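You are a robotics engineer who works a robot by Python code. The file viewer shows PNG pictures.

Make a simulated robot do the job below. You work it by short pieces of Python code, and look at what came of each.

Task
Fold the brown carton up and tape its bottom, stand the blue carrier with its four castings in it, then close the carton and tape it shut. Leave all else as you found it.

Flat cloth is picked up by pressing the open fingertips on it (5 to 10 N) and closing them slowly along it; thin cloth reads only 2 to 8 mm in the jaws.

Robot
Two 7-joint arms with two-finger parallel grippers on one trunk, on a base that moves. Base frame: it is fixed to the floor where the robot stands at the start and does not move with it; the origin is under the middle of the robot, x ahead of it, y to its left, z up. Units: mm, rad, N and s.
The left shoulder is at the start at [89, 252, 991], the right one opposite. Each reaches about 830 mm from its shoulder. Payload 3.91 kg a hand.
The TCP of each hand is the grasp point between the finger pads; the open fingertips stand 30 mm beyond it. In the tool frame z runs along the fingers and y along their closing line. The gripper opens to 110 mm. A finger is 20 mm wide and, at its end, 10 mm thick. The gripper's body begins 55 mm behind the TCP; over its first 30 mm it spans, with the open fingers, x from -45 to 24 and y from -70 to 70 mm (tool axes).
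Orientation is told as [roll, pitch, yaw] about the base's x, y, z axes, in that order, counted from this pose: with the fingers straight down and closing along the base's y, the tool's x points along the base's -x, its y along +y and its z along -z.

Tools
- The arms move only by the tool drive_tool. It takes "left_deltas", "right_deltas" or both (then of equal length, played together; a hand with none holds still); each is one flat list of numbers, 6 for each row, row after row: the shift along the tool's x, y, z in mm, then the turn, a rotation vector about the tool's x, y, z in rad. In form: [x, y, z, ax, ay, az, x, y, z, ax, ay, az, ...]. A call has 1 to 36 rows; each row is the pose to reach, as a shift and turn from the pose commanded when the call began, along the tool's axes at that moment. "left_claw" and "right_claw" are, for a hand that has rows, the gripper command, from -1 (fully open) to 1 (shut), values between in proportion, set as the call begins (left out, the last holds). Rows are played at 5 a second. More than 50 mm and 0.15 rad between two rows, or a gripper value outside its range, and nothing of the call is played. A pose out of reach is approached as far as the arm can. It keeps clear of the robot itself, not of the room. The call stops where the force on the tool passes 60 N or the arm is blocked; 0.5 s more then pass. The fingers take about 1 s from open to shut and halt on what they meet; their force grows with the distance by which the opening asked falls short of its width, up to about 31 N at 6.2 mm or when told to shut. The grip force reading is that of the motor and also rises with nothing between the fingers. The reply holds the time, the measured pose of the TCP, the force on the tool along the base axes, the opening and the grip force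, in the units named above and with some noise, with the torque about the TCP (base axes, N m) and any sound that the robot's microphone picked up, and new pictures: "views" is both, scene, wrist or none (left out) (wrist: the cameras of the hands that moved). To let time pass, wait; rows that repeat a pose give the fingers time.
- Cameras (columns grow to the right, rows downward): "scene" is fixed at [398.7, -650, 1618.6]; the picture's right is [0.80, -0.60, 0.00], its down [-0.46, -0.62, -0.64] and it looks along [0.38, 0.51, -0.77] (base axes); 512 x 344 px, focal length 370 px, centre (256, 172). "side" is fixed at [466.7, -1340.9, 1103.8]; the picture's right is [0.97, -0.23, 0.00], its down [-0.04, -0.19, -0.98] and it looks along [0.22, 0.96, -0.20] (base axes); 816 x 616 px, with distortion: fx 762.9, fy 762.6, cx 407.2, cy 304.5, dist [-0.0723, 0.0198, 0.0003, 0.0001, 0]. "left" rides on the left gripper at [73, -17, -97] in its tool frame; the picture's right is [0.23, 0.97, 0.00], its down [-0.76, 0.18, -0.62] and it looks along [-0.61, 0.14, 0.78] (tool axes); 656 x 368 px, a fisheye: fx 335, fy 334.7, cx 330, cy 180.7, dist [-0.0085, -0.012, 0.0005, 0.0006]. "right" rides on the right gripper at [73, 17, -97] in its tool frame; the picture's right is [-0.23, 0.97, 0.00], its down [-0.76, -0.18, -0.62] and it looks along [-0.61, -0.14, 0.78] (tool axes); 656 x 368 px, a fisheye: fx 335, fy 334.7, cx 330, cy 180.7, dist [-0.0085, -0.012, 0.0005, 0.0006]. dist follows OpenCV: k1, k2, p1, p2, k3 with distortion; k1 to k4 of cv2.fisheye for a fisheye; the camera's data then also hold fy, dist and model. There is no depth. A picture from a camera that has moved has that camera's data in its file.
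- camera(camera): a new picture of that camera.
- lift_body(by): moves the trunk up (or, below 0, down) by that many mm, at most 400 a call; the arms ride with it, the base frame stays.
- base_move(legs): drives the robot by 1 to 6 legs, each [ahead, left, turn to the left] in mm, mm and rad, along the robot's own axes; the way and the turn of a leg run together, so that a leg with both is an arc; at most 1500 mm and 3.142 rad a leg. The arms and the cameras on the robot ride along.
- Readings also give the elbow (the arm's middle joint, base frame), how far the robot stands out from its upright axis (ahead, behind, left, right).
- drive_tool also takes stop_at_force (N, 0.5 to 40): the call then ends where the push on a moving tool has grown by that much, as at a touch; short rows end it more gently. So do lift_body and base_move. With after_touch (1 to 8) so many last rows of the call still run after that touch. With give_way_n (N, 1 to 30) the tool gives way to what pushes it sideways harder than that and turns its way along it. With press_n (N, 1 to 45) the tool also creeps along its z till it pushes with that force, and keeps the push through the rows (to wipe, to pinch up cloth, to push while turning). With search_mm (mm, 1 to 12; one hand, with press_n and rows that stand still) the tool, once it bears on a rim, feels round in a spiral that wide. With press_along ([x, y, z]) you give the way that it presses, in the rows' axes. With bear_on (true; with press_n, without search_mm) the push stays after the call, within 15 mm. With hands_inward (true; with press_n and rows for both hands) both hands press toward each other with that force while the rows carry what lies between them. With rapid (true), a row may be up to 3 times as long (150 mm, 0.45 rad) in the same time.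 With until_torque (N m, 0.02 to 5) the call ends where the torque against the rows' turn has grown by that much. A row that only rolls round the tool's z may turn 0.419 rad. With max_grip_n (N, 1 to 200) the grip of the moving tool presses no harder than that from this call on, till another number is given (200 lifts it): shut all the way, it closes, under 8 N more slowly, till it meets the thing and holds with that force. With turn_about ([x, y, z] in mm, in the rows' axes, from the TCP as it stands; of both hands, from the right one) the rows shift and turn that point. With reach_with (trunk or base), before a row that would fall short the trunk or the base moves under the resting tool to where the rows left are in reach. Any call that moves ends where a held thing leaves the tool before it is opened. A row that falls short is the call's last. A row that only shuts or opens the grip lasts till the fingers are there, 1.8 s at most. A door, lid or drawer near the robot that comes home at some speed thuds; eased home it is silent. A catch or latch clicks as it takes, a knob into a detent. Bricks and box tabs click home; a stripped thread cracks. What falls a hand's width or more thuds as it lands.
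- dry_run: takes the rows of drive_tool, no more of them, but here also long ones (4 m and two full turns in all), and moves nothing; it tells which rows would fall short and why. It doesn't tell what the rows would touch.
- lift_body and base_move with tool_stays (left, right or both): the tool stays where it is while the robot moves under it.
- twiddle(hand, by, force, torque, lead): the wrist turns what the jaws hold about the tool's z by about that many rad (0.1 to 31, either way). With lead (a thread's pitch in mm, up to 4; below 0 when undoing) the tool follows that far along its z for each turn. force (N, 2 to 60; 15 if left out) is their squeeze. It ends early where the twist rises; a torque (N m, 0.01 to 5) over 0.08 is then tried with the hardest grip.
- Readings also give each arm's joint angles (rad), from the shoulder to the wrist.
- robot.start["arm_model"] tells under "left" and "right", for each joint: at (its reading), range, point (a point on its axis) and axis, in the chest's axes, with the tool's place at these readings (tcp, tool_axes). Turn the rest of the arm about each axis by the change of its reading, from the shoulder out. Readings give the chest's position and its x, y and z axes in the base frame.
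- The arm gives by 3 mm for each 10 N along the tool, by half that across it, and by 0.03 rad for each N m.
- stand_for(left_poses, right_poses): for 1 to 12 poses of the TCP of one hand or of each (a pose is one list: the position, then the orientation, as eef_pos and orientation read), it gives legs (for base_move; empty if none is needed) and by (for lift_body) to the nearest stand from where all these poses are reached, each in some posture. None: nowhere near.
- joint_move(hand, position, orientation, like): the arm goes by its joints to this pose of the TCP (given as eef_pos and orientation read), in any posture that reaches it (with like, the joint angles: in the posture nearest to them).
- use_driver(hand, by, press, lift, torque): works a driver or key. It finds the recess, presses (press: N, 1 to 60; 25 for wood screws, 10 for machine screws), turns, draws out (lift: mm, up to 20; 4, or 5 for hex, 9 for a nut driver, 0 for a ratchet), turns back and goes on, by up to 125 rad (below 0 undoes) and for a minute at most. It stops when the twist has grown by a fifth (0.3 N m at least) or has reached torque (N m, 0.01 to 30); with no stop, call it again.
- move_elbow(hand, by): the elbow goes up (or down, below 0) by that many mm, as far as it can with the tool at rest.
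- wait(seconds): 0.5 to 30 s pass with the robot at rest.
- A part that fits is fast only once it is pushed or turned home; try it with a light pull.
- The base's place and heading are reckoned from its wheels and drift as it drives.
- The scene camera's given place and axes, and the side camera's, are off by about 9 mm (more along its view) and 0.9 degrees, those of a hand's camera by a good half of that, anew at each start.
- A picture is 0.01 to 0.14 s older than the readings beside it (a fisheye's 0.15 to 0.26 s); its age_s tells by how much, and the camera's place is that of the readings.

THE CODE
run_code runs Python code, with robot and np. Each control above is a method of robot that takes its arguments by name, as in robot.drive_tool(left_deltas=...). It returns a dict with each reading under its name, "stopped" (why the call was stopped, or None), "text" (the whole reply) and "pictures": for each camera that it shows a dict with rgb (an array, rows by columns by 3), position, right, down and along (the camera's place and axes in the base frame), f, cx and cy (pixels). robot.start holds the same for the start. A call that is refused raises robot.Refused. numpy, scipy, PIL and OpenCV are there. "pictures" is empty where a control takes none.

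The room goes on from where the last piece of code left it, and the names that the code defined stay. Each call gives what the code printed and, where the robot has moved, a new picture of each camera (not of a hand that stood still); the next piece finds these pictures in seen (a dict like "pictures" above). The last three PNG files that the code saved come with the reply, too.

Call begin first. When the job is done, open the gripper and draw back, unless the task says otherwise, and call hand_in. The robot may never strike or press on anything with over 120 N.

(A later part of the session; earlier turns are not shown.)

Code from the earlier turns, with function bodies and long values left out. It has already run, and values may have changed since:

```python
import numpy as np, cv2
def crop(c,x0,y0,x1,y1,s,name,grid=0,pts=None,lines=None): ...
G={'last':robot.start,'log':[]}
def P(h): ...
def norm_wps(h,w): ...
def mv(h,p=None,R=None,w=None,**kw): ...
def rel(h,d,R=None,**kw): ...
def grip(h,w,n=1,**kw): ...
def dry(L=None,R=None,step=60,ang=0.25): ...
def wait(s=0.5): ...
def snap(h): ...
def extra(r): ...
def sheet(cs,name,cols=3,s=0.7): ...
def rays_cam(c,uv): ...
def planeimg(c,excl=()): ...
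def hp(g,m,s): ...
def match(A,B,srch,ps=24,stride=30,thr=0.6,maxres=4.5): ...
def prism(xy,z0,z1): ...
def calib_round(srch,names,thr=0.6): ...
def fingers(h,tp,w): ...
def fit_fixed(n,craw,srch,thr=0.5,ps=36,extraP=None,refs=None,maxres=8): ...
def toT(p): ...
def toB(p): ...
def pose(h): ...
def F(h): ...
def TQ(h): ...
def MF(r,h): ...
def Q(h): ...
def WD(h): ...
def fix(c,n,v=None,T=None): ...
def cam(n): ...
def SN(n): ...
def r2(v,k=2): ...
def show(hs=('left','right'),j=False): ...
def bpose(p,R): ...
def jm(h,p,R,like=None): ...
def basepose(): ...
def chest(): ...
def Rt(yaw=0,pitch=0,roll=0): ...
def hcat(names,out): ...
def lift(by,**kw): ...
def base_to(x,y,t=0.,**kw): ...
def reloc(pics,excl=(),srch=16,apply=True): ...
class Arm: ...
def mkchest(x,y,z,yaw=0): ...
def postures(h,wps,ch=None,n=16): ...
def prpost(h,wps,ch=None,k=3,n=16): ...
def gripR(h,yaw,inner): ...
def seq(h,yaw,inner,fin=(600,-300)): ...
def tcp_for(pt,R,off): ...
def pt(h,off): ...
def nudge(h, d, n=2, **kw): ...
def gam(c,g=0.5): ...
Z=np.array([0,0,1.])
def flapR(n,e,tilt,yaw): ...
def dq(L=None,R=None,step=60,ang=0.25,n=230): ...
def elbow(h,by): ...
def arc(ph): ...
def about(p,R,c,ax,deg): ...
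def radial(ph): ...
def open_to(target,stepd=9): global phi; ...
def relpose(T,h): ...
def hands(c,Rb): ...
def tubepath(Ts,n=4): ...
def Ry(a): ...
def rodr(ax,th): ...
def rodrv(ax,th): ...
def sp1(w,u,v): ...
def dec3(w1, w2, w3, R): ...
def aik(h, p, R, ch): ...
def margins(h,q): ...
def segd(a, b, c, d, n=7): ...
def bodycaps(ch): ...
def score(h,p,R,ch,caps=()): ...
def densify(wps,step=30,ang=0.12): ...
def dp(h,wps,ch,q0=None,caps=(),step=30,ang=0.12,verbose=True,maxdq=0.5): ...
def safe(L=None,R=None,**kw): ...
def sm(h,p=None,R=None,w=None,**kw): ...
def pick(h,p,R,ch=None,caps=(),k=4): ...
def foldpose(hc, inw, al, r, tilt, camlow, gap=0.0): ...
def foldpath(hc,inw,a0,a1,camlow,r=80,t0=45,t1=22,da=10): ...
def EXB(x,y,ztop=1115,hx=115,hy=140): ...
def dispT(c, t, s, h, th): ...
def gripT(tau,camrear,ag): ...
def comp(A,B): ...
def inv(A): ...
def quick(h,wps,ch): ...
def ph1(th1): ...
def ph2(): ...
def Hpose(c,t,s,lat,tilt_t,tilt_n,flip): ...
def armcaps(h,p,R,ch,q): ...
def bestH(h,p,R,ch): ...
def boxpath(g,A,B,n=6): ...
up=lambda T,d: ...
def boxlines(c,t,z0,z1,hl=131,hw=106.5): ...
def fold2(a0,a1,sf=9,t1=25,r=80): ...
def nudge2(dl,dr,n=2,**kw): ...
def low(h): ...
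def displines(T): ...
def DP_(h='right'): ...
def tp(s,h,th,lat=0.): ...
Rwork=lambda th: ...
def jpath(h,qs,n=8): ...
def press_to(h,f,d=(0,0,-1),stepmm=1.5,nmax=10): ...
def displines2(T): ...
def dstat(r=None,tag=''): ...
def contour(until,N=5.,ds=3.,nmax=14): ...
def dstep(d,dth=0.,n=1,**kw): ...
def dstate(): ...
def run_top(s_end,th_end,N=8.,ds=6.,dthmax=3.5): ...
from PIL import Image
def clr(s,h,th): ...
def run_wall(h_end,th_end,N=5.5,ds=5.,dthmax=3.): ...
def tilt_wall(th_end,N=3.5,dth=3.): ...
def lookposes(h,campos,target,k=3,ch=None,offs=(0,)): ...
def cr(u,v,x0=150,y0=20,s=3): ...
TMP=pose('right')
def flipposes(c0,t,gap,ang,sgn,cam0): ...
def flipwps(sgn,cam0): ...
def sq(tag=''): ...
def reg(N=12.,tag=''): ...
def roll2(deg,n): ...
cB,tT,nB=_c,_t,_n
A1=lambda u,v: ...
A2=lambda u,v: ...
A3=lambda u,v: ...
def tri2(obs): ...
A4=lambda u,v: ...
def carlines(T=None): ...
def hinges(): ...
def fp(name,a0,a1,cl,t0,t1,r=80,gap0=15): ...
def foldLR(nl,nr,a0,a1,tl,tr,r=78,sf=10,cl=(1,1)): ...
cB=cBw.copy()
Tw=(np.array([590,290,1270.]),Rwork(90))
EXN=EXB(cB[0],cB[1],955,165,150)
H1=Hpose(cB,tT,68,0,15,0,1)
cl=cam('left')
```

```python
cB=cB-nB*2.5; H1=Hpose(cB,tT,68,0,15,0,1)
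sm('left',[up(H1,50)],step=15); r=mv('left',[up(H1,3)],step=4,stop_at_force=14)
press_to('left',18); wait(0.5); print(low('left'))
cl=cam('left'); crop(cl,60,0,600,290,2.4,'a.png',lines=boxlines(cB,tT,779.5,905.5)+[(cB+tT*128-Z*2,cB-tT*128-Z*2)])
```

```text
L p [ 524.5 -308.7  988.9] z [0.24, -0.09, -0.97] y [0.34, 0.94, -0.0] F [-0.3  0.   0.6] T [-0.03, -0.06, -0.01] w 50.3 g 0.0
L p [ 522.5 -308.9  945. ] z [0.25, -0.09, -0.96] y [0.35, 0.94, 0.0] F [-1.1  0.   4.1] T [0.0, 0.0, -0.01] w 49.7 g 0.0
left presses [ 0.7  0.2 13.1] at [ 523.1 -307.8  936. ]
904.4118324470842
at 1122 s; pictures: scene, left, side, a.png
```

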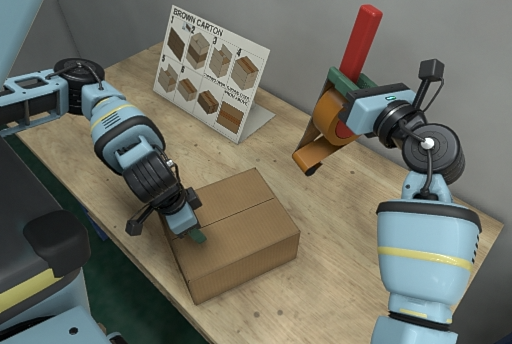

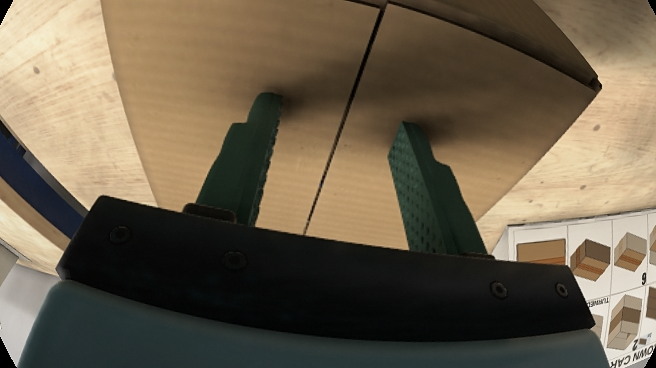

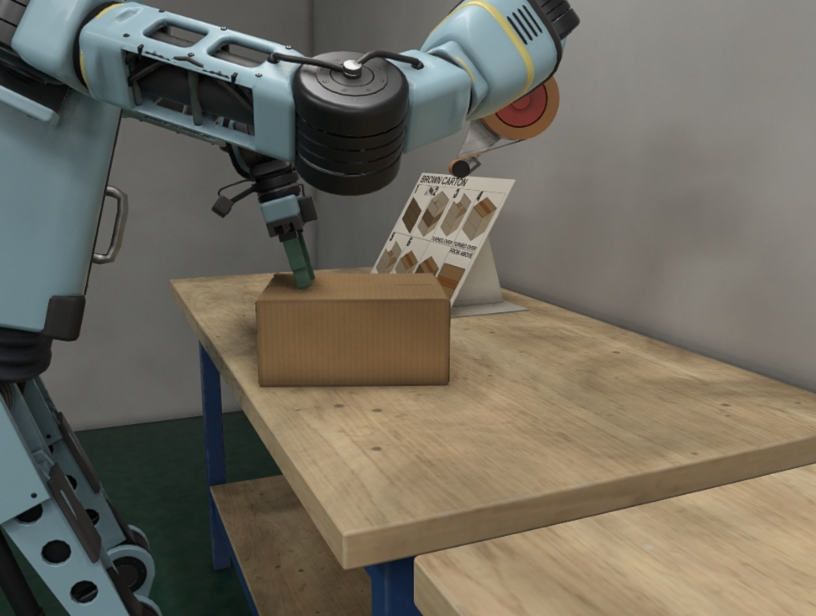

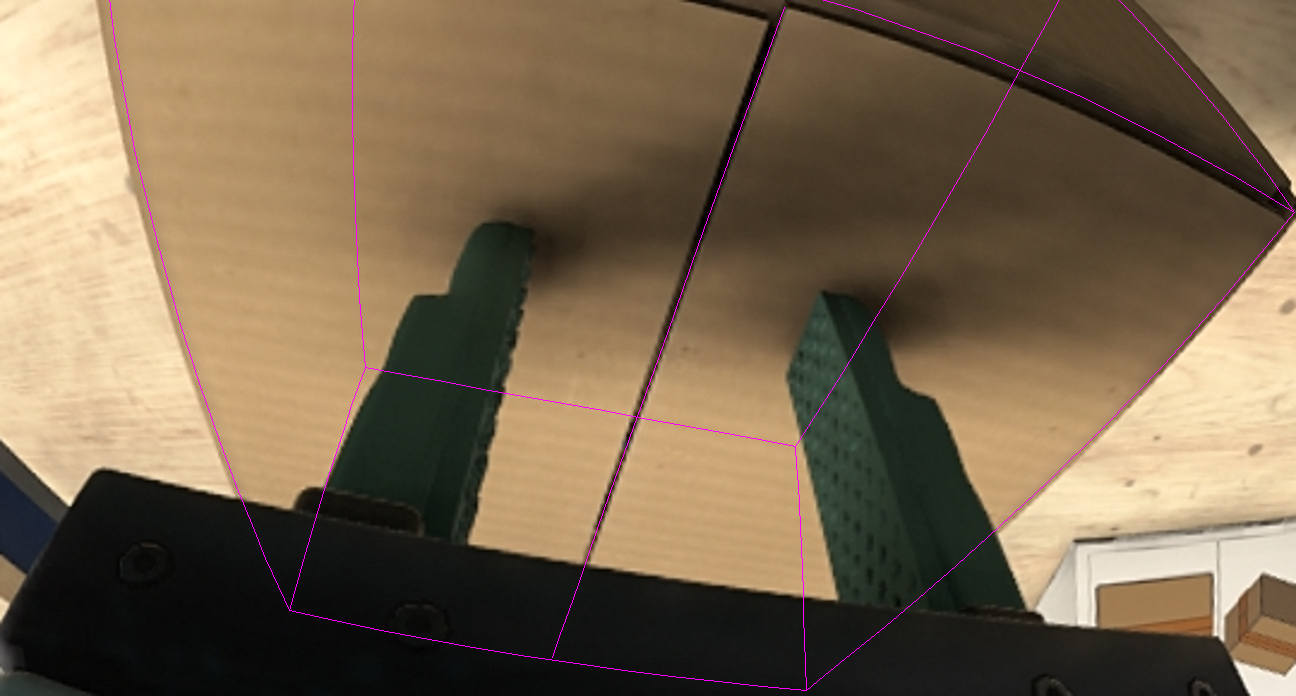

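```python
cB=cB-nB*0.7; cB[2]=905.
press_to('left',17)
wp=[tp(-185,70,122),tp(-170,-20,122),tp(-158,-53,122)]
dp('right',[pose('right')]+wp+[tp(*w) for w in ph1(122)[1:]]+[tp(18,12,90)],chest(),q0=Q('right'),verbose=2)
print(dq(R=wp+[tp(*w) for w in ph1(122)[1:]]+[tp(18,12,90)],step=30,ang=0.1,n=500))
r=sm('right',wp,step=14,ang=0.06,j=True); dstat()
cs=cam('side'); crop(cs,380,140,640,400,4,'c.png',lines=displines2(DP_()))
```

```text
left presses [-0.5  2.4 17.8] at [ 523.1 -307.9  936. ]
right margin 0.33
     [1.45, 0.76, -0.91, 1.49, -0.75, 0.73, -0.85] [ 449. -780. 1153.]
     [1.55, 0.35, -1.25, 0.58, -0.27, 1.03, -1.13] [ 516. -656. 1151.]
     [1.42, 0.25, -1.18, 0.39, -0.29, 1.13, -1.3] [ 511. -624. 1111.]
     [1.37, 0.23, -1.17, 0.36, -0.27, 1.14, -1.36] [ 506. -618. 1095.]
     [1.26, 0.32, -0.94, 0.64, -0.53, 1.03, -1.25] [ 486. -648. 1070.]
     [1.24, 0.4, -0.85, 0.9, -0.69, 0.93, -1.02] [ 478. -676. 1073.]
     [0.9, 0.47, -0.54, 1.62, -1.27, 0.77, -0.92] [ 408. -704. 1003.]
     [0.69, 0.49, -0.53, 2.03, -1.61, 0.67, -0.67] [ 354. -711.  969.]
     [0.68, 0.55, -0.59, 2.12, -1.7, 0.6, -0.57] [ 347. -725.  973.]
[27 rows] every row is in reach
R p [ 862.7 -438.2  989.4] z [0.34, 0.94, 0.0] y [0.8, -0.29, -0.53] F [-0.2 -0.1 -4.8] T [-0.07, -0.03, 0.01] w 21.8 g 31.4 q [1.33, 0.17, -0.69, 0.3, -0.78, 1.22, -1.3] el [ 507.5 -605.5 1089.5]
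 s -160.4 lat -0.0 h -52.4 th 121.9 F(t,n,z) [-0.1 -0.1 -0.2] Tn -0.04 w 21.8 | H [ 1.3  2.2 17.5]
at 1129 s; pictures: scene, right, side, c.png
```

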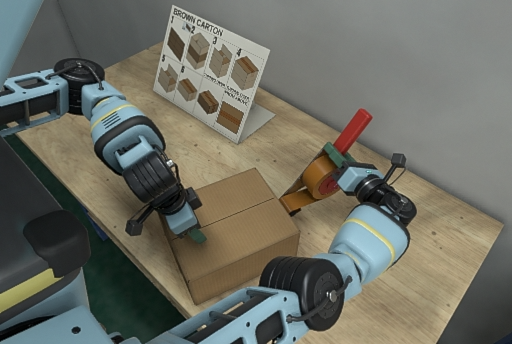

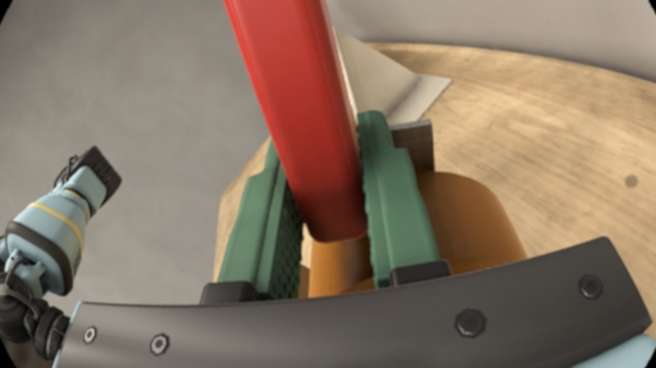

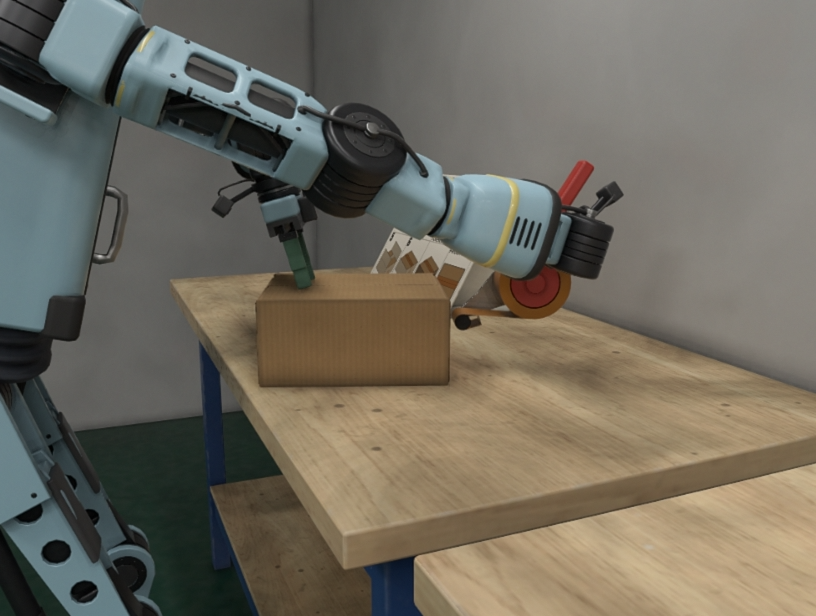

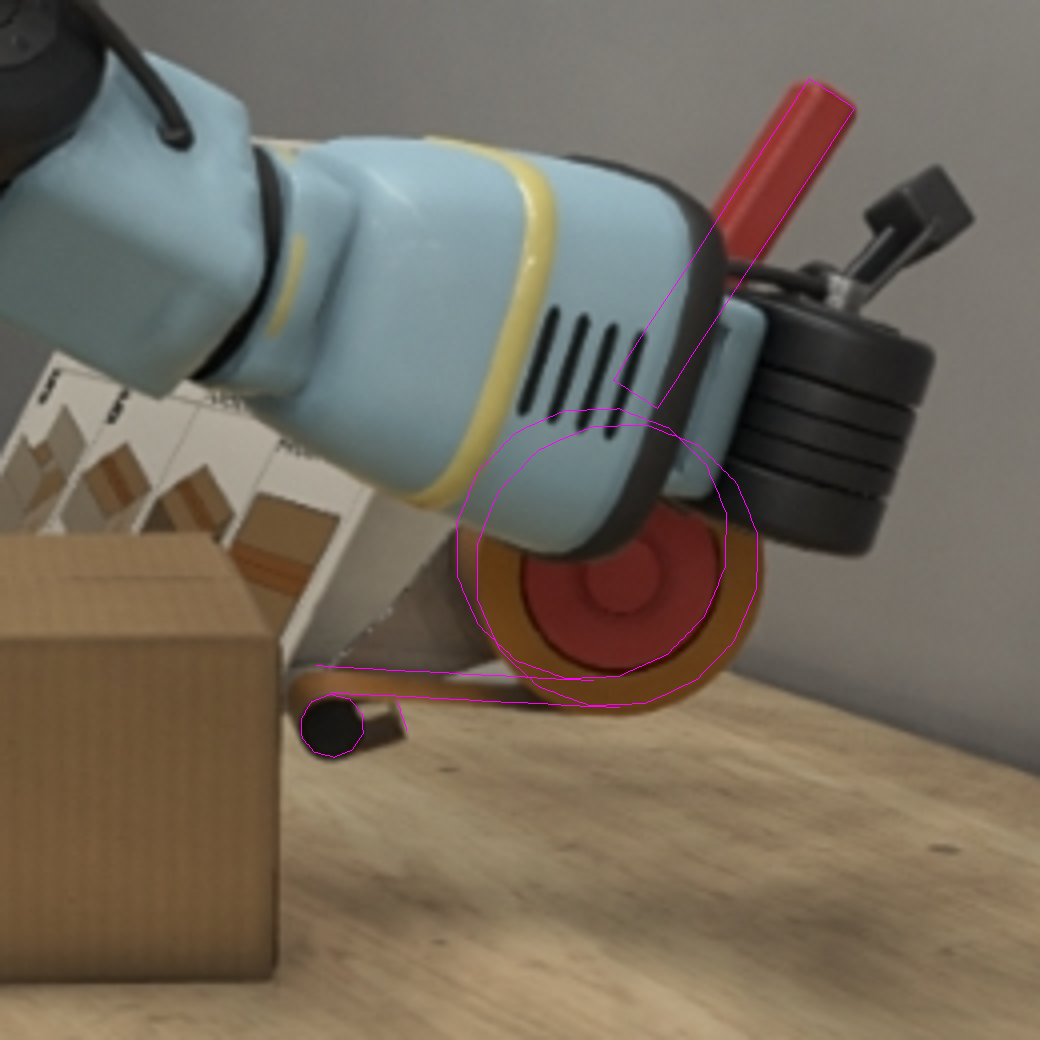

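```python
r=nudge('right',tT*22,16,stop_at_force=2.5); f=dstat()
for k in range(8):
    if -f[0]>4.6: break
    nudge('right',tT*min(1.5,max(0.6,(5.2+f[0])*0.5)),1); f=dstat()
def run_up(h_end,N=5.2,ds=5.):
    f=dstat()
    while True:
        s_,lat,h,th=dstate()
        if h>h_end-1.5: break
        d=min(ds,h_end-h) if -f[0]>N*0.6 else 0.5
        dstep(Z*d+tT*np.clip((N+f[0])*0.45,-1.5,1.5)-nB*np.clip(lat*0.3,-0.4,0.4),0,2); f=dstat()
        if -f[0]>N+6 or abs(f[2])>6 or WD('right')>23.5: print('HALT'); break
if -f[0]>4: run_up(-28)
cs=cam('side'); crop(cs,400,230,600,400,5,'c.png')
```

```text
>> heard: rip | stopped in row 14 (right hand): the force on the tool changed by as much as was asked; the commanded pose now lies on the row's line, as far along as the tool got
 s -145.9 lat -1.6 h -52.7 th 121.8 F(t,n,z) [-0.   0.3  0. ] Tn -0.13 w 21.8 | H [ 0.2 -0.4  4.4]
 s -144.2 lat -2.0 h -53.5 th 121.3 F(t,n,z) [-2.8 -0.2 -0.1] Tn -0.42 w 21.8 | H [0.8 0.2 5. ]
 s -144.4 lat -1.5 h -56.0 th 121.1 F(t,n,z) [-4.   0.5  0.2] Tn -0.58 w 21.8 | H [ 1.  -0.   4.6]
 s -144.3 lat -1.6 h -56.0 th 121.1 F(t,n,z) [-4.1  0.1  0.4] Tn -0.56 w 21.8 | H [1.1 0.2 4.8]
 s -144.6 lat -2.2 h -54.0 th 120.9 F(t,n,z) [-4.2  0.2  0.4] Tn -0.64 w 21.8 | H [0.8 0.7 4.8]
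 s -144.6 lat -2.0 h -54.0 th 120.9 F(t,n,z) [-4.5  0.4  0.3] Tn -0.60 w 21.8 | H [ 0.5 -0.   4.5]
 s -145.5 lat -1.0 h -56.7 th 120.7 F(t,n,z) [-5.3 -0.1  0.3] Tn -0.72 w 21.8 | H [ 0.6 -0.1  4.7]
 s -145.5 lat -1.0 h -56.7 th 120.7 F(t,n,z) [-5.6 -0.1  0.8] Tn -0.71 w 21.8 | H [0.9 0.  4.9]
 s -143.1 lat -1.8 h -51.1 th 120.7 F(t,n,z) [-4.6 -0.2 -0.7] Tn -0.71 w 21.8 | H [1.3 0.3 4.5]
 s -144.3 lat -0.9 h -47.1 th 120.8 F(t,n,z) [-4.4 -0.  -0.7] Tn -0.71 w 21.8 | H [0.7 0.  4.7]
 s -144.6 lat -0.5 h -41.9 th 120.6 F(t,n,z) [-5.2  0.5  0.1] Tn -0.72 w 21.8 | H [1.  0.3 4.9]
  rip s -143.3 lat 0.6 h -35.6 th 120.6 F(t,n,z) [-4.6 -0.  -0.3] Tn -0.70 w 21.8 | H [ 1.1 -0.2  4.9]
 s -143.5 lat -0.0 h -31.8 th 120.6 F(t,n,z) [-4.4  0.  -0. ] Tn -0.69 w 21.8 | H [0.9 0.2 4.5]
 s -143.6 lat -2.0 h -28.0 th 120.6 F(t,n,z) [-5.4 -0.1 -0.1] Tn -0.86 w 21.8 | H [1.  0.3 4.7]
at 1148 s; pictures: scene, right, side, c.png
```

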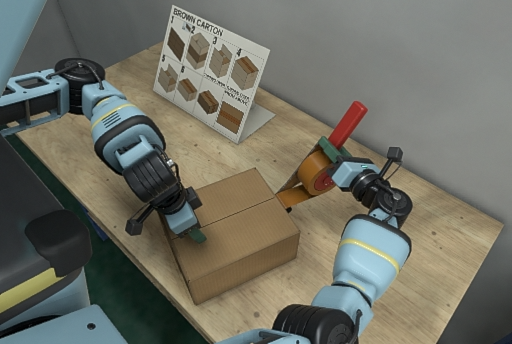

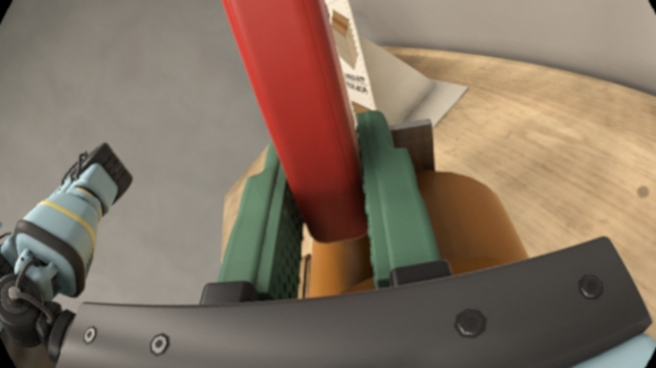

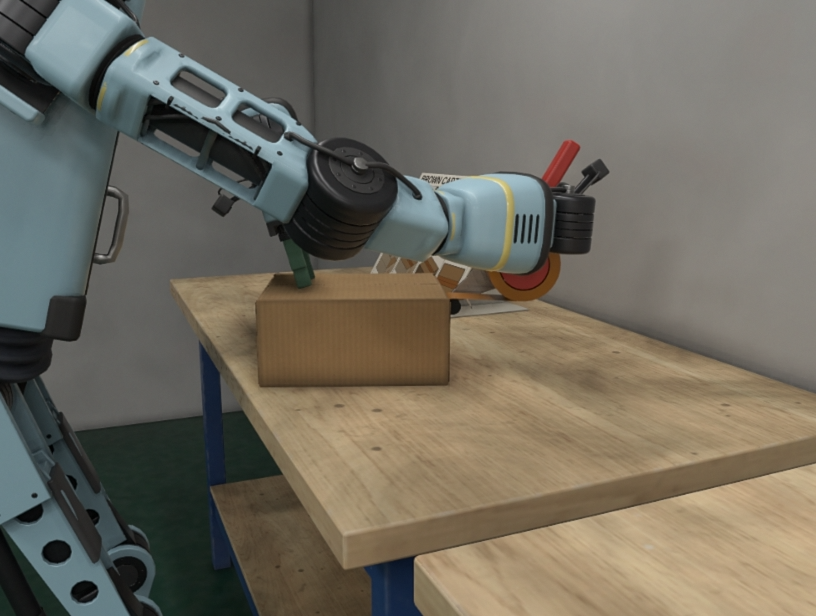

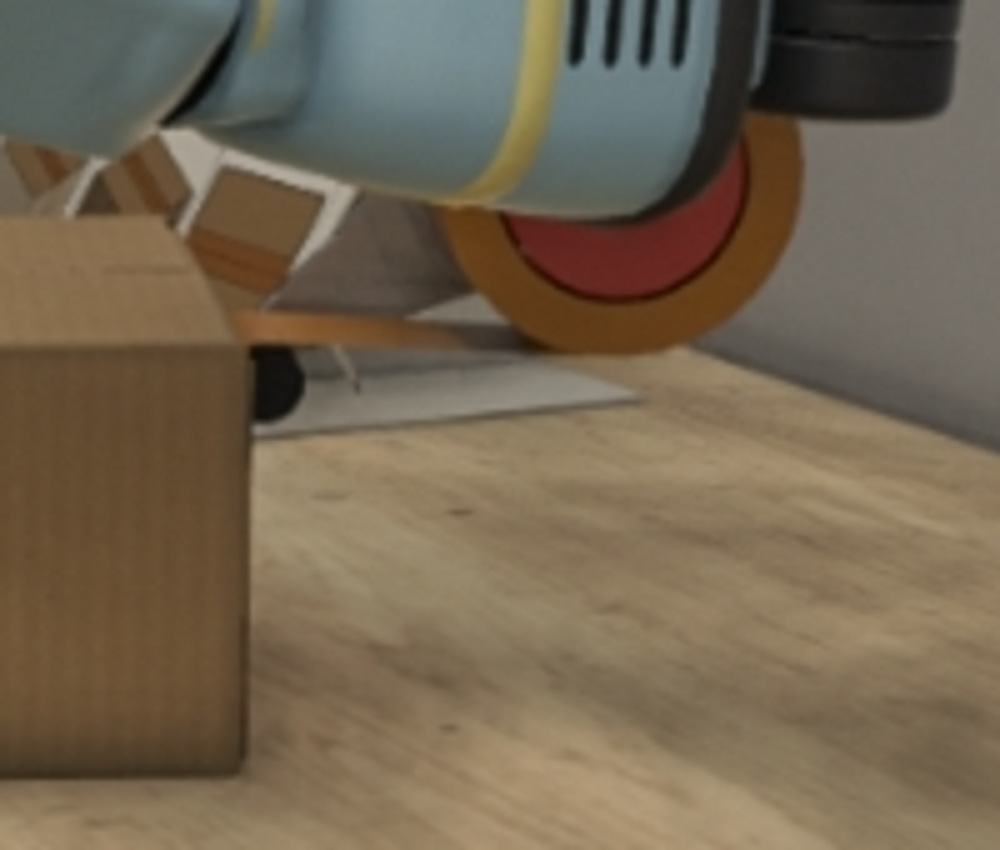

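```python
press_to('left',17)
run_up(-6,N=5.)
G['nrm2']=np.array([-1.,0.])
contour(lambda f:dstate()[0]>-126,N=5.2,ds=2.5,nmax=22); show('right',True)
```

```text
left presses [-1.2  2.1 16. ] at [ 523.6 -309.   935.6]
 s -143.8 lat -2.0 h -28.2 th 120.4 F(t,n,z) [-6.3  0.   0.5] Tn -0.88 w 21.8 | H [ 2.2  1.6 16.3]
 s -144.1 lat -0.8 h -22.9 th 120.9 F(t,n,z) [-3.6 -0.1 -0.6] Tn -0.66 w 21.8 | H [ 1.5  1.8 16. ]
  rip s -142.8 lat -0.1 h -16.9 th 120.6 F(t,n,z) [-5.2 -0.1 -0.6] Tn -0.77 w 21.8 | H [ 2.3  1.2 15.9]
 s -143.0 lat 0.7 h -13.2 th 120.6 F(t,n,z) [-4.5  0.2 -0.5] Tn -0.77 w 21.8 | H [ 2.   1.8 15.5]
 s -143.2 lat -1.2 h -9.0 th 120.4 F(t,n,z) [-5.6  0.1  0. ] Tn -0.82 w 21.8 | H [ 1.9  1.6 15.6]
 s -143.6 lat 1.3 h -3.1 th 120.8 F(t,n,z) [-4.7  0.2  0.1] Tn -0.63 w 21.8 | H [ 2.   1.8 15.6]
 s -143.6 lat 1.3 h -3.2 th 120.8 F(t,n,z) [-4.8 -0.   0.1] Tn -0.67 w 21.8 | H [ 1.9  1.7 15.8]
  >> heard: rip
 s -141.1 lat 0.2 h 1.7 th 121.4 F(t,n,z) [-3.7 -0.1  1.6] Tn -0.39 w 21.8 | H [ 1.6  1.9 15.4]
 s -137.9 lat 2.4 h 4.6 th 121.9 F(t,n,z) [-2.6  0.   2.7] Tn -0.10 w 21.8 | H [ 1.5  1.3 15.4]
 s -136.0 lat -0.3 h 4.5 th 121.8 F(t,n,z) [-4.   0.5  4.1] Tn -0.17 w 21.8 | H [ 1.7  1.8 15.1]
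 s -136.0 lat 0.2 h 6.2 th 121.3 F(t,n,z) [-4.7  0.1  2.2] Tn -0.44 w 21.8 | H [ 1.7  1.7 15.2]
 s -133.7 lat 0.3 h 9.7 th 122.0 F(t,n,z) [-2.1  0.   2.3] Tn -0.02 w 21.8 | H [ 1.3  1.5 14.7]
 s -128.3 lat 2.2 h 10.5 th 122.3 F(t,n,z) [-0.8  0.2  1.8] Tn 0.11 w 21.8 | H [ 1.4  1.6 14.7]
 s -125.3 lat 0.5 h 11.3 th 122.5 F(t,n,z) [-0.5 -0.1  3.1] Tn 0.30 w 21.8 | H [ 1.2  1.5 15. ]
R p [ 830.8 -426.  1051.5] z [0.34, 0.94, 0.0] y [0.79, -0.29, -0.54] F [-0.3  0.7 -0.3] T [0.09, 0.28, 0.02] w 21.8 g 31.4 q [1.17, 0.4, -0.74, 1.0, -0.82, 0.92, -0.94] el [ 465.2 -677.1 1056.2]
at 1168 s; pictures: scene, right, side
```

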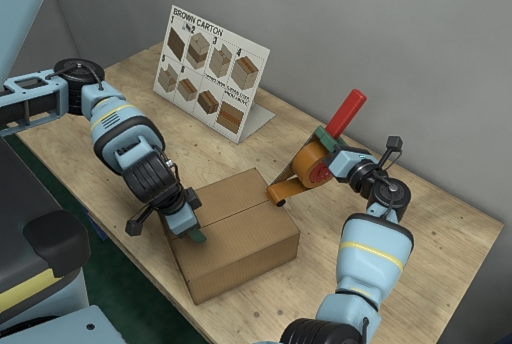

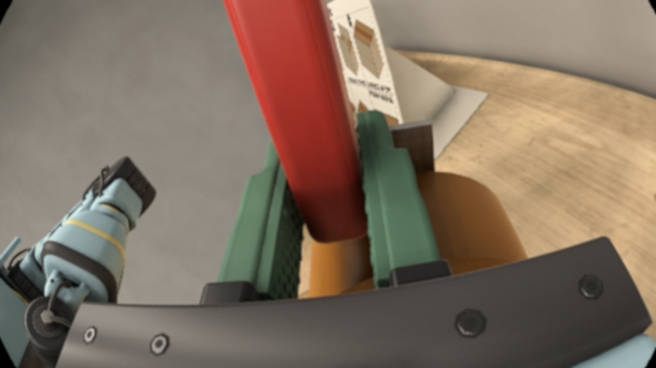

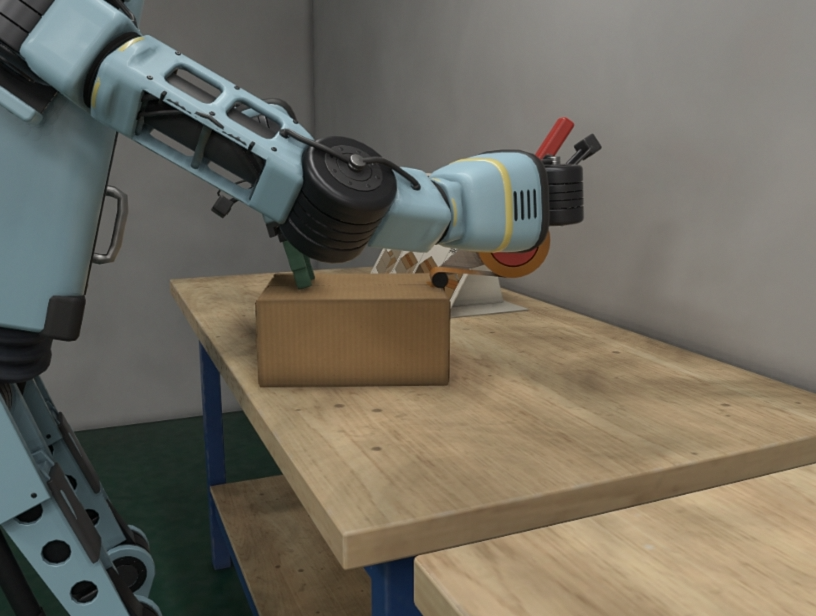

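```python
for k in range(5):
    f=dstat()
    if f[2]>5.3: break
    nudge('right',-Z*1.2,1)
run_top(-100,95,N=6.5,ds=4.); run_top(-50,90,N=8); show('right',True)
```

```text
s -125.2 lat 0.4 h 11.3 th 122.5 F(t,n,z) [-0.1 -0.1  3.5] Tn 0.30 w 21.8 | H [ 1.1  1.5 14.9]
 s -124.3 lat 0.2 h 10.9 th 122.7 F(t,n,z) [-0.7  0.2  4.1] Tn 0.43 w 21.8 | H [ 1.3  1.6 15.1]
 s -124.4 lat 1.2 h 10.7 th 123.1 F(t,n,z) [-0.6  0.1  6.3] Tn 0.66 w 21.8 | H [ 1.   1.8 15.2]
 s -124.2 lat 1.4 h 10.9 th 123.2 F(t,n,z) [-0.8  0.2  6.7] Tn 0.66 w 21.8 | H [ 1.   2.  14.7]
 s -118.5 lat 1.1 h 10.5 th 119.6 F(t,n,z) [-0.1  0.3  4.7] Tn 0.52 w 21.8 | H [ 0.8  1.3 14.7]
 s -114.9 lat 1.9 h 10.8 th 116.2 F(t,n,z) [0.1 0.5 6.9] Tn 0.69 w 21.8 | H [ 1.   1.5 14.8]
 s -109.9 lat 0.1 h 9.7 th 112.9 F(t,n,z) [-0.  -0.2  7.5] Tn 0.68 w 21.8 | H [ 0.6  2.  14.9]
  rip s -106.7 lat -0.2 h 10.6 th 109.0 F(t,n,z) [-0.4 -0.3  7. ] Tn 0.53 w 21.8 | H [ 0.6  1.9 14.7]
 s -100.2 lat -1.0 h 9.5 th 105.5 F(t,n,z) [-0.4 -0.1  6.4] Tn 0.37 w 21.8 | H [ 1.   1.4 14.5]
 s -100.2 lat -1.0 h 9.3 th 105.5 F(t,n,z) [-0.5 -0.   6.6] Tn 0.39 w 21.8 | H [ 0.8  1.5 14.8]
 s -96.0 lat 0.7 h 9.9 th 102.1 F(t,n,z) [-1.6 -0.1  8.6] Tn 0.44 w 21.8 | H [ 0.8  1.3 14.7]
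 s -91.5 lat 0.4 h 9.4 th 98.3 F(t,n,z) [-0.6 -0.1  8.7] Tn 0.46 w 21.8 | H [ 0.7  1.6 14.8]
  rip s -86.6 lat 1.7 h 9.1 th 94.7 F(t,n,z) [-1.1  0.2  9.1] Tn 0.31 w 21.8 | H [ 0.7  1.3 14.6]
 s -80.3 lat 1.0 h 8.1 th 90.8 F(t,n,z) [-1.  -0.   9.8] Tn 0.32 w 21.8 | H [ 0.3  1.5 14.3]
 s -73.5 lat 0.7 h 9.2 th 90.3 F(t,n,z) [-0.7  0.6  8.3] Tn 0.24 w 21.8 | H [ 0.7  1.5 14.7]
 s -69.0 lat 0.1 h 9.3 th 90.3 F(t,n,z) [-1.2  0.2  8.7] Tn 0.18 w 21.8 | H [ 0.7  1.5 14.4]
  rip s -63.3 lat -0.7 h 8.6 th 90.3 F(t,n,z) [-1.4  0.   8.2] Tn 0.14 w 21.8 | H [ 0.8  1.3 14.4]
 s -57.5 lat 1.4 h 8.9 th 90.2 F(t,n,z) [-1.5 -0.2  8.3] Tn 0.16 w 21.8 | H [ 0.5  1.5 14.6]
 s -51.1 lat -1.1 h 9.2 th 90.3 F(t,n,z) [-0.6  0.3  6.2] Tn 0.19 w 21.8 | H [ 0.8  1.3 14.1]
R p [ 674.4 -371.  1096.5] z [0.35, 0.94, 0.0] y [0.94, -0.35, -0.0] F [ 0.1 -0.4  3.6] T [0.11, 0.16, 0.02] w 21.8 g 31.3 q [0.96, 0.69, -0.83, 1.88, -1.17, 0.43, -0.93] el [ 393.6 -765.8 1038.1]
at 1192 s; pictures: scene, right, side
```

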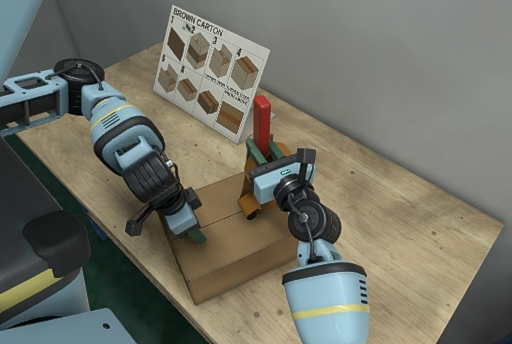

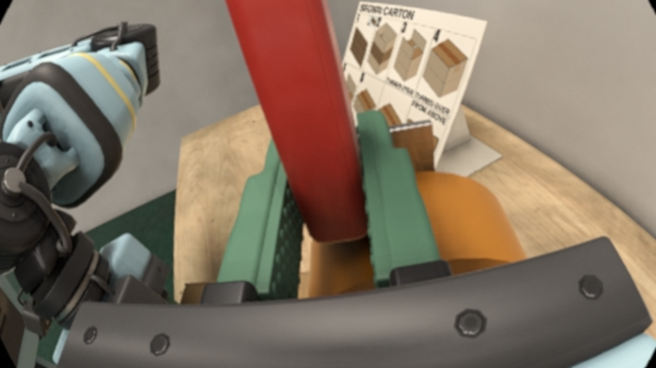

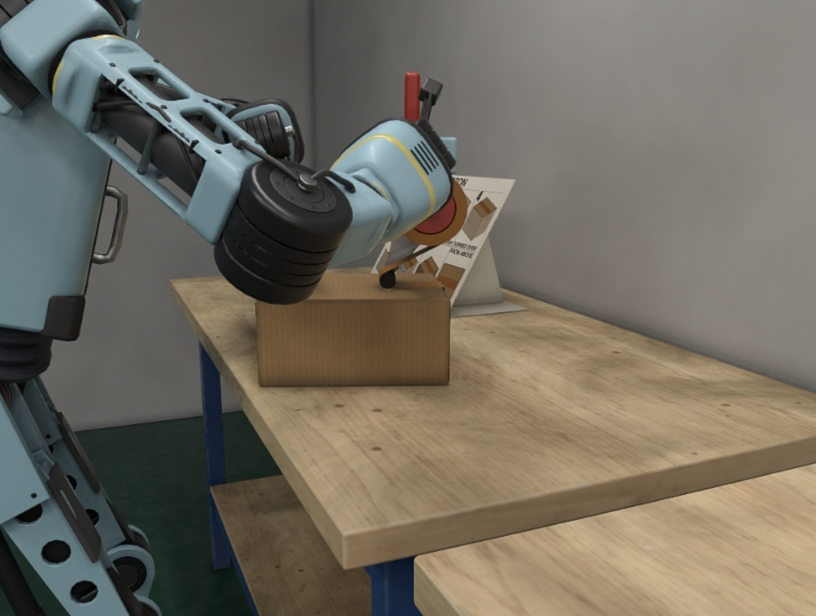

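```python
print(dq(R=[tp(12,9,90)]))
run_top(8,90,N=8); show(j=True)
c=cam('left'); Image.fromarray(np.asarray(c['rgb']).astype(np.uint8)).save('l.png')
```

```text
[2 rows] every row is in reach
 s -50.5 lat -0.9 h 9.3 th 90.4 F(t,n,z) [-0.9  0.1  6.8] Tn 0.14 w 21.8 | H [ 0.5  1.4 14.3]
  rip s -43.0 lat -0.7 h 9.5 th 90.4 F(t,n,z) [-0.6 -0.1  6.1] Tn 0.19 w 21.8 | H [ 1.2  1.2 14.6]
 s -37.7 lat -0.1 h 9.1 th 90.4 F(t,n,z) [-1.   0.3  9.6] Tn 0.20 w 21.8 | H [ 0.7  1.5 14.6]
 s -32.6 lat -0.5 h 9.5 th 90.3 F(t,n,z) [-0.8  0.3  9.2] Tn 0.20 w 21.8 | H [ 0.6  1.5 14.5]
 s -25.9 lat 0.7 h 9.1 th 90.5 F(t,n,z) [-0.8  0.1  9.4] Tn 0.18 w 21.8 | H [ 0.6  1.5 14.3]
  rip s -20.2 lat 0.1 h 8.9 th 90.4 F(t,n,z) [-0.4 -0.2  6.6] Tn 0.20 w 21.8 | H [ 0.6  1.5 14.2]
 s -15.1 lat -1.4 h 8.2 th 90.2 F(t,n,z) [-1.   0.4  9.3] Tn 0.21 w 21.8 | H [ 0.8  1.2 15. ]
 s -9.0 lat -0.9 h 9.1 th 90.2 F(t,n,z) [-1.4  0.4  8.5] Tn 0.21 w 21.8 | H [ 0.9  1.3 14.3]
 s -2.6 lat 1.0 h 8.8 th 90.3 F(t,n,z) [-1.2  0.2  9.6] Tn 0.19 w 21.8 | H [ 1.1  1.5 14.4]
  rip s 5.0 lat 0.2 h 9.4 th 90.4 F(t,n,z) [-0.6  0.5  6.5] Tn 0.12 w 21.8 | H [ 1.   1.3 14.2]
 s 7.1 lat -1.0 h 9.2 th 90.4 F(t,n,z) [-0.9  0.2  9.3] Tn 0.20 w 21.8 | H [ 0.9  1.4 14.5]
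L p [ 523.5 -309.1  935.6] z [0.26, -0.09, -0.96] y [0.34, 0.94, 0.0] F [-0.3  2.3 15.3] T [0.03, -0.0, -0.02] w 49.9 g 0.2 q [1.52, 0.32, -1.66, 2.11, 0.96, -1.54, 1.46] el [ 517.6   13.9 1128.7]
R p [ 619.9 -351.5 1096.4] z [0.34, 0.94, 0.0] y [0.94, -0.34, -0.01] F [ 0.7 -1.4  5.4] T [0.09, 0.18, -0.02] w 21.8 g 31.1 q [1.0, 0.79, -1.01, 2.08, -1.41, 0.23, -0.67] el [ 387.4 -783.4 1053.7]
at 1206 s; pictures: scene, right, side, l.png
```

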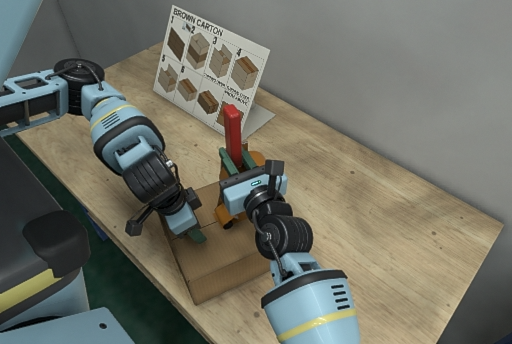

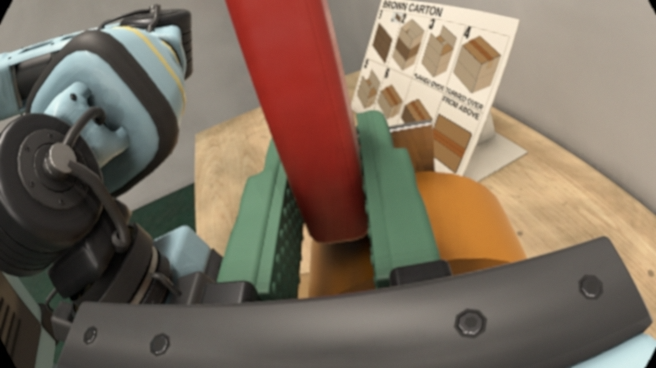

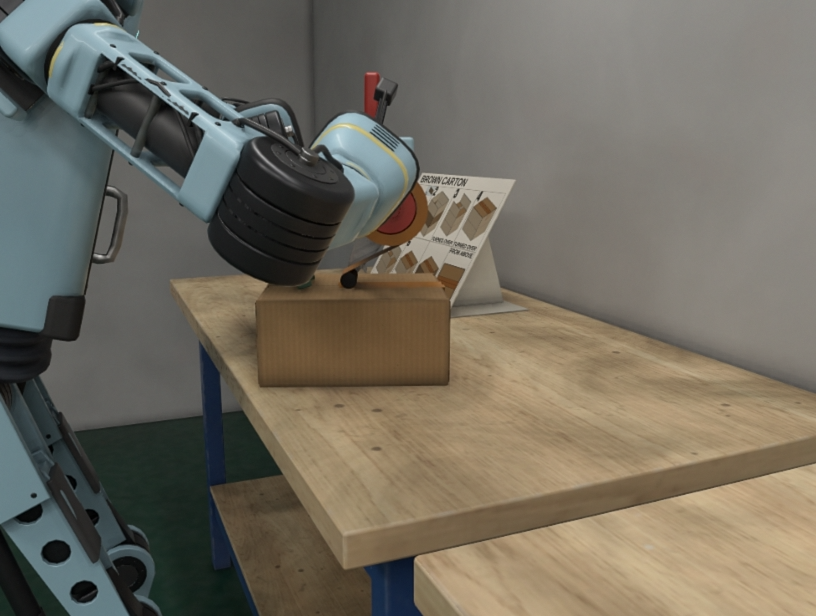

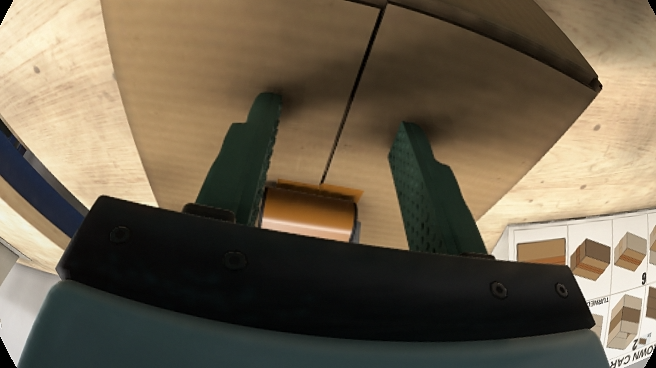

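```python
for d in (2,2,3,5):
    nudge('left',Z*d,2); dstat()
rel('left',tT*15+Z*25,step=8); f=dstat()
if f[2]<16:
    r=sm('left',[(P('left')+tT*10+Z*50,None),(np.array([510,-140,1040.]),None),(np.array([580,-10,1050.]),None)],step=25,j=True)
    base_to(130,-363,basepose()[2],tool_stays='right'); f=dstat(); show('right',True)
```

```text
s 7.0 lat -1.0 h 9.2 th 90.4 F(t,n,z) [-1.   0.2  9.1] Tn 0.19 w 21.8 | H [0.1 1.  9.6]
 s 7.0 lat -1.1 h 9.1 th 90.5 F(t,n,z) [-1.   0.2  8.8] Tn 0.25 w 21.8 | H [-0.3  0.2  5. ]
 s 6.8 lat -1.1 h 9.1 th 90.4 F(t,n,z) [-0.6  0.2  9.1] Tn 0.27 w 21.8 | H [ 0.1 -0.2  0.2]
 s 6.5 lat -1.2 h 9.0 th 90.4 F(t,n,z) [-0.9  0.1  9.5] Tn 0.27 w 21.8 | H [ 0.2 -0.   0.4]
L p [ 510.4 -302.8  967.5] z [0.26, -0.09, -0.96] y [0.34, 0.94, 0.0] F [ 0.3 -0.2 -0.5] T [-0.0, -0.02, 0.05] w 50.3 g 0.0
 s 6.9 lat -1.1 h 9.1 th 90.5 F(t,n,z) [-0.6 -0.1 10.3] Tn 0.28 w 21.8 | H [-0.1 -0.1  0.6]
L p [ 580.2   -9.  1050.9] z [0.25, -0.09, -0.96] y [0.34, 0.94, 0.0] F [ 0.4  0.9 -0.2] T [0.05, 0.04, 0.0] w 50.3 g 0.1 q [1.63, 1.27, -1.34, 2.25, 1.4, -1.42, 0.64] el [ 334.7  248.3 1210.4]
base [128.857, -364.563, -0.007] out [527.0, 280.0, 631.0, 492.0]
 s 8.9 lat -0.8 h 9.1 th 91.3 F(t,n,z) [ 0.1 -0.1  4.3] Tn 0.18 w 21.8 | H [0.  0.3 0. ]
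R p [ 621.4 -350.7 1095.8] z [0.35, 0.94, -0.0] y [0.94, -0.35, -0.02] F [ 0.5  0.5 -2.3] T [0.04, 0.18, 0.02] w 21.8 g 31.2 q [1.11, 0.6, -1.06, 1.87, -1.43, 0.26, -0.65] el [ 386.2 -781.8 1049.1]
at 1219 s; pictures: scene, right, left, side
```

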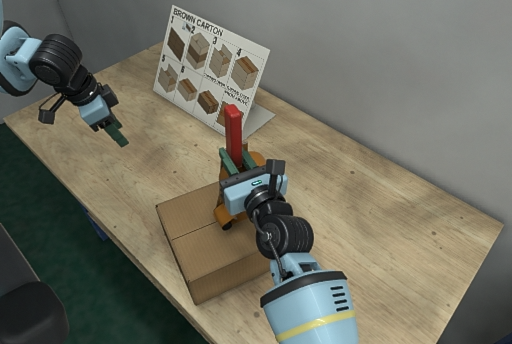

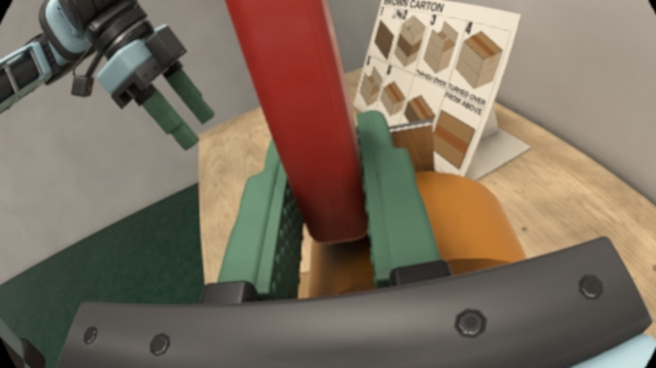

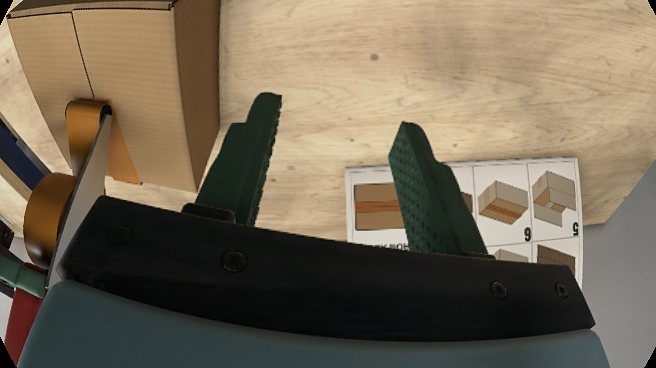

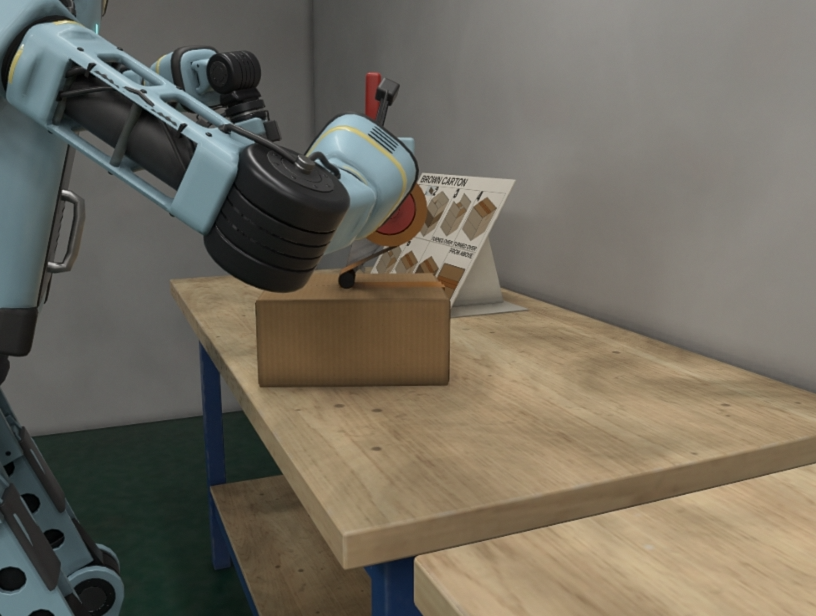

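```python
base_to(85,-410,basepose()[2],tool_stays='right'); f=dstat()
if 0.5<f[2]<16:
    base_to(40,-455,basepose()[2],tool_stays='right'); f=dstat(); show(j=True)
W2=[(75,9,68),(100,9,42),(121,8,28),(140,-10,28),(140,-40,18),(140,-69,20),(141,-69,50),(173,-64,41)]
wp=[tp(*w) for w in W2]
print(dq(R=wp,step=20,ang=0.1,n=600)); dp('right',[pose('right')]+wp,chest(),q0=Q('right'),verbose=2)
```

```text
base [83.645, -404.874, -0.002] out [571.0, 280.0, 631.0, 436.0]
 s 7.7 lat -0.3 h 9.6 th 91.1 F(t,n,z) [-0.   0.2  0.2] Tn 0.07 w 21.8 | H [-0.1 -0.2 -0.3]
[34 rows] every row is in reach
right margin 0.31
     [1.23, 0.44, -1.15, 1.64, -1.24, 0.24, -0.83] [ 379. -779. 1064.]
     [1.74, 0.43, -1.91, 2.06, -0.78, -0.53, -1.36] [ 425. -774. 1191.]
     [1.79, 0.18, -2.13, 2.2, -0.72, -0.95, -1.88] [ 445. -697. 1200.]
     [1.69, 0.04, -2.2, 2.19, -0.73, -1.12, -2.19] [ 442. -652. 1165.]
     [1.55, 0.06, -2.16, 2.16, -0.76, -1.09, -2.31] [ 430. -656. 1120.]
     [1.34, 0.07, -2.18, 2.03, -0.92, -1.01, -2.51] [ 400. -661. 1056.]
     [1.25, 0.11, -2.15, 1.96, -1.0, -0.94, -2.46] [ 385. -673. 1033.]
     [1.1, 0.34, -1.71, 2.09, -0.73, -0.56, -2.32] [ 353. -745. 1011.]
     [1.07, 0.25, -1.83, 2.11, -0.8, -0.71, -2.49] [ 349. -715.  997.]
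at 1222 s; pictures: scene, left, side
```

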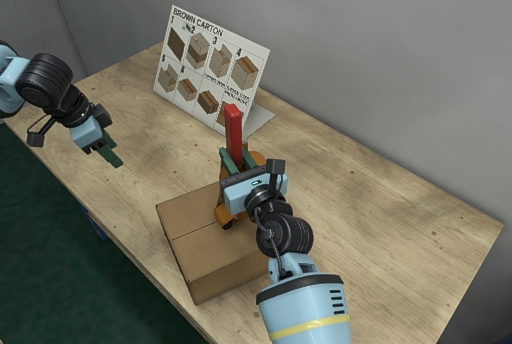

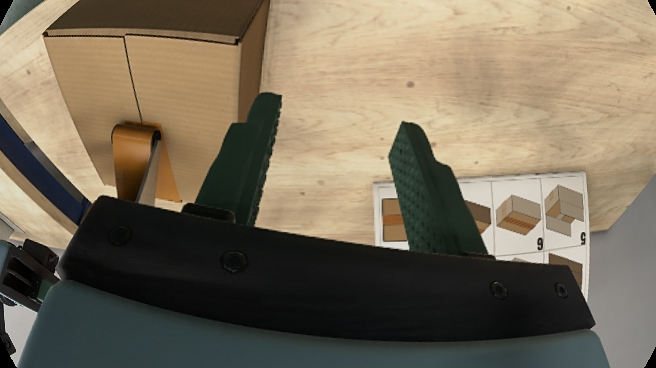

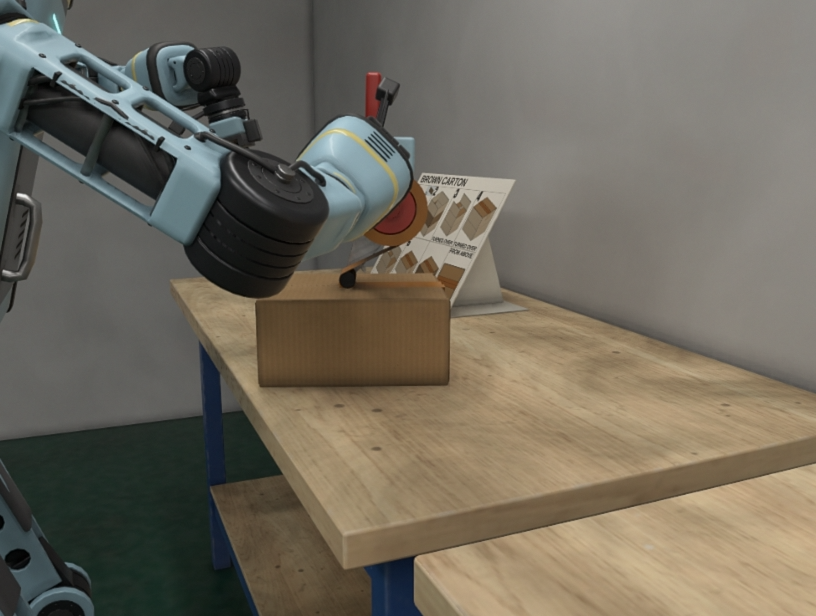

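```python
nudge('right',-Z*1.5,1); dstat()
base_to(35,-455,basepose()[2],tool_stays='right'); f=dstat()
T=Hpose(cB,tT,10,74,0,30,1)
wps=[(P('left')+nB*30+Z*10,None),(T[0]+nB*60+Z*70,T[1]),(T[0]+Z*15,T[1])]
r=sm('left',wps,step=20,j=True); wait(0.5); dstat(); show('right',True)
print(dq(R=wp,step=20,ang=0.1,n=600))
for w in W2: print(w,*clr(*w))
cl=cam('left'); crop(cl,0,0,656,300,2,'a.png',lines=boxlines(cB,tT,779.5,904.5)+[(cB+tT*128-Z*1,cB-tT*128-Z*1)])
```

```text
s 9.0 lat 0.9 h 8.4 th 91.3 F(t,n,z) [-0.6 -0.3  6.7] Tn 0.22 w 21.8 | H [-0.2 -0.3  0. ]
base [39.023, -453.717, -0.008] out [618.0, 280.0, 631.0, 364.0]
 s 12.3 lat 2.5 h 8.6 th 91.9 F(t,n,z) [-0.2 -0.1  4.4] Tn 0.13 w 21.8 | H [-0.2  0.   0.2]
L p [ 614.1 -249.5  950.4] z [-0.17, -0.47, -0.87] y [-0.94, 0.34, -0.0] F [-0.7  0.3  0.3] T [0.0, 0.03, -0.03] w 50.3 g 0.0 q [1.52, 0.55, -1.33, 1.0, 1.83, -1.46, 1.61] el [ 355.4  -57.3 1144.6]
 s 11.7 lat 2.5 h 8.8 th 91.8 F(t,n,z) [ 0.2 -0.1  0.4] Tn 0.07 w 21.8 | H [-0.1  0.1  0. ]
R p [ 621.4 -347.  1095.1] z [0.35, 0.94, -0.0] y [0.94, -0.35, -0.03] F [ 0.9  0.3 -3.8] T [0.01, 0.07, 0.04] w 21.8 g 31.0 q [1.2, 0.18, -0.97, 1.34, -1.29, 0.42, -0.94] el [ 341.7 -742.9 1047.7]
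[33 rows] every row is in reach
(75, 9, 68) [167, 105, 101, 100, 329, 284, 285, 243] [ 448. -281. 1197.]
(100, 9, 42) [67, 104, 160, 145, 263, 199, 302, 250] [ 315. -233. 1132.]
(121, 8, 28) [62, 122, 201, 183, 245, 176, 347, 296] [ 251. -210. 1077.]
(140, -10, 28) [71, 133, 218, 200, 241, 172, 364, 314] [ 234. -203. 1059.]
(140, -40, 18) [135, 179, 240, 223, 241, 179, 429, 384] [ 210. -195.  984.]
(140, -69, 20) [154, 193, 243, 227, 245, 185, 445, 401] [ 214. -196.  964.]
(141, -69, 50) [85, 115, 177, 162, 267, 207, 341, 293] [ 307. -230. 1080.]
(173, -64, 41) [76, 133, 226, 208, 244, 177, 365, 315] [ 243. -207. 1056.]
at 1233 s; pictures: scene, right, left, side, a.png
```

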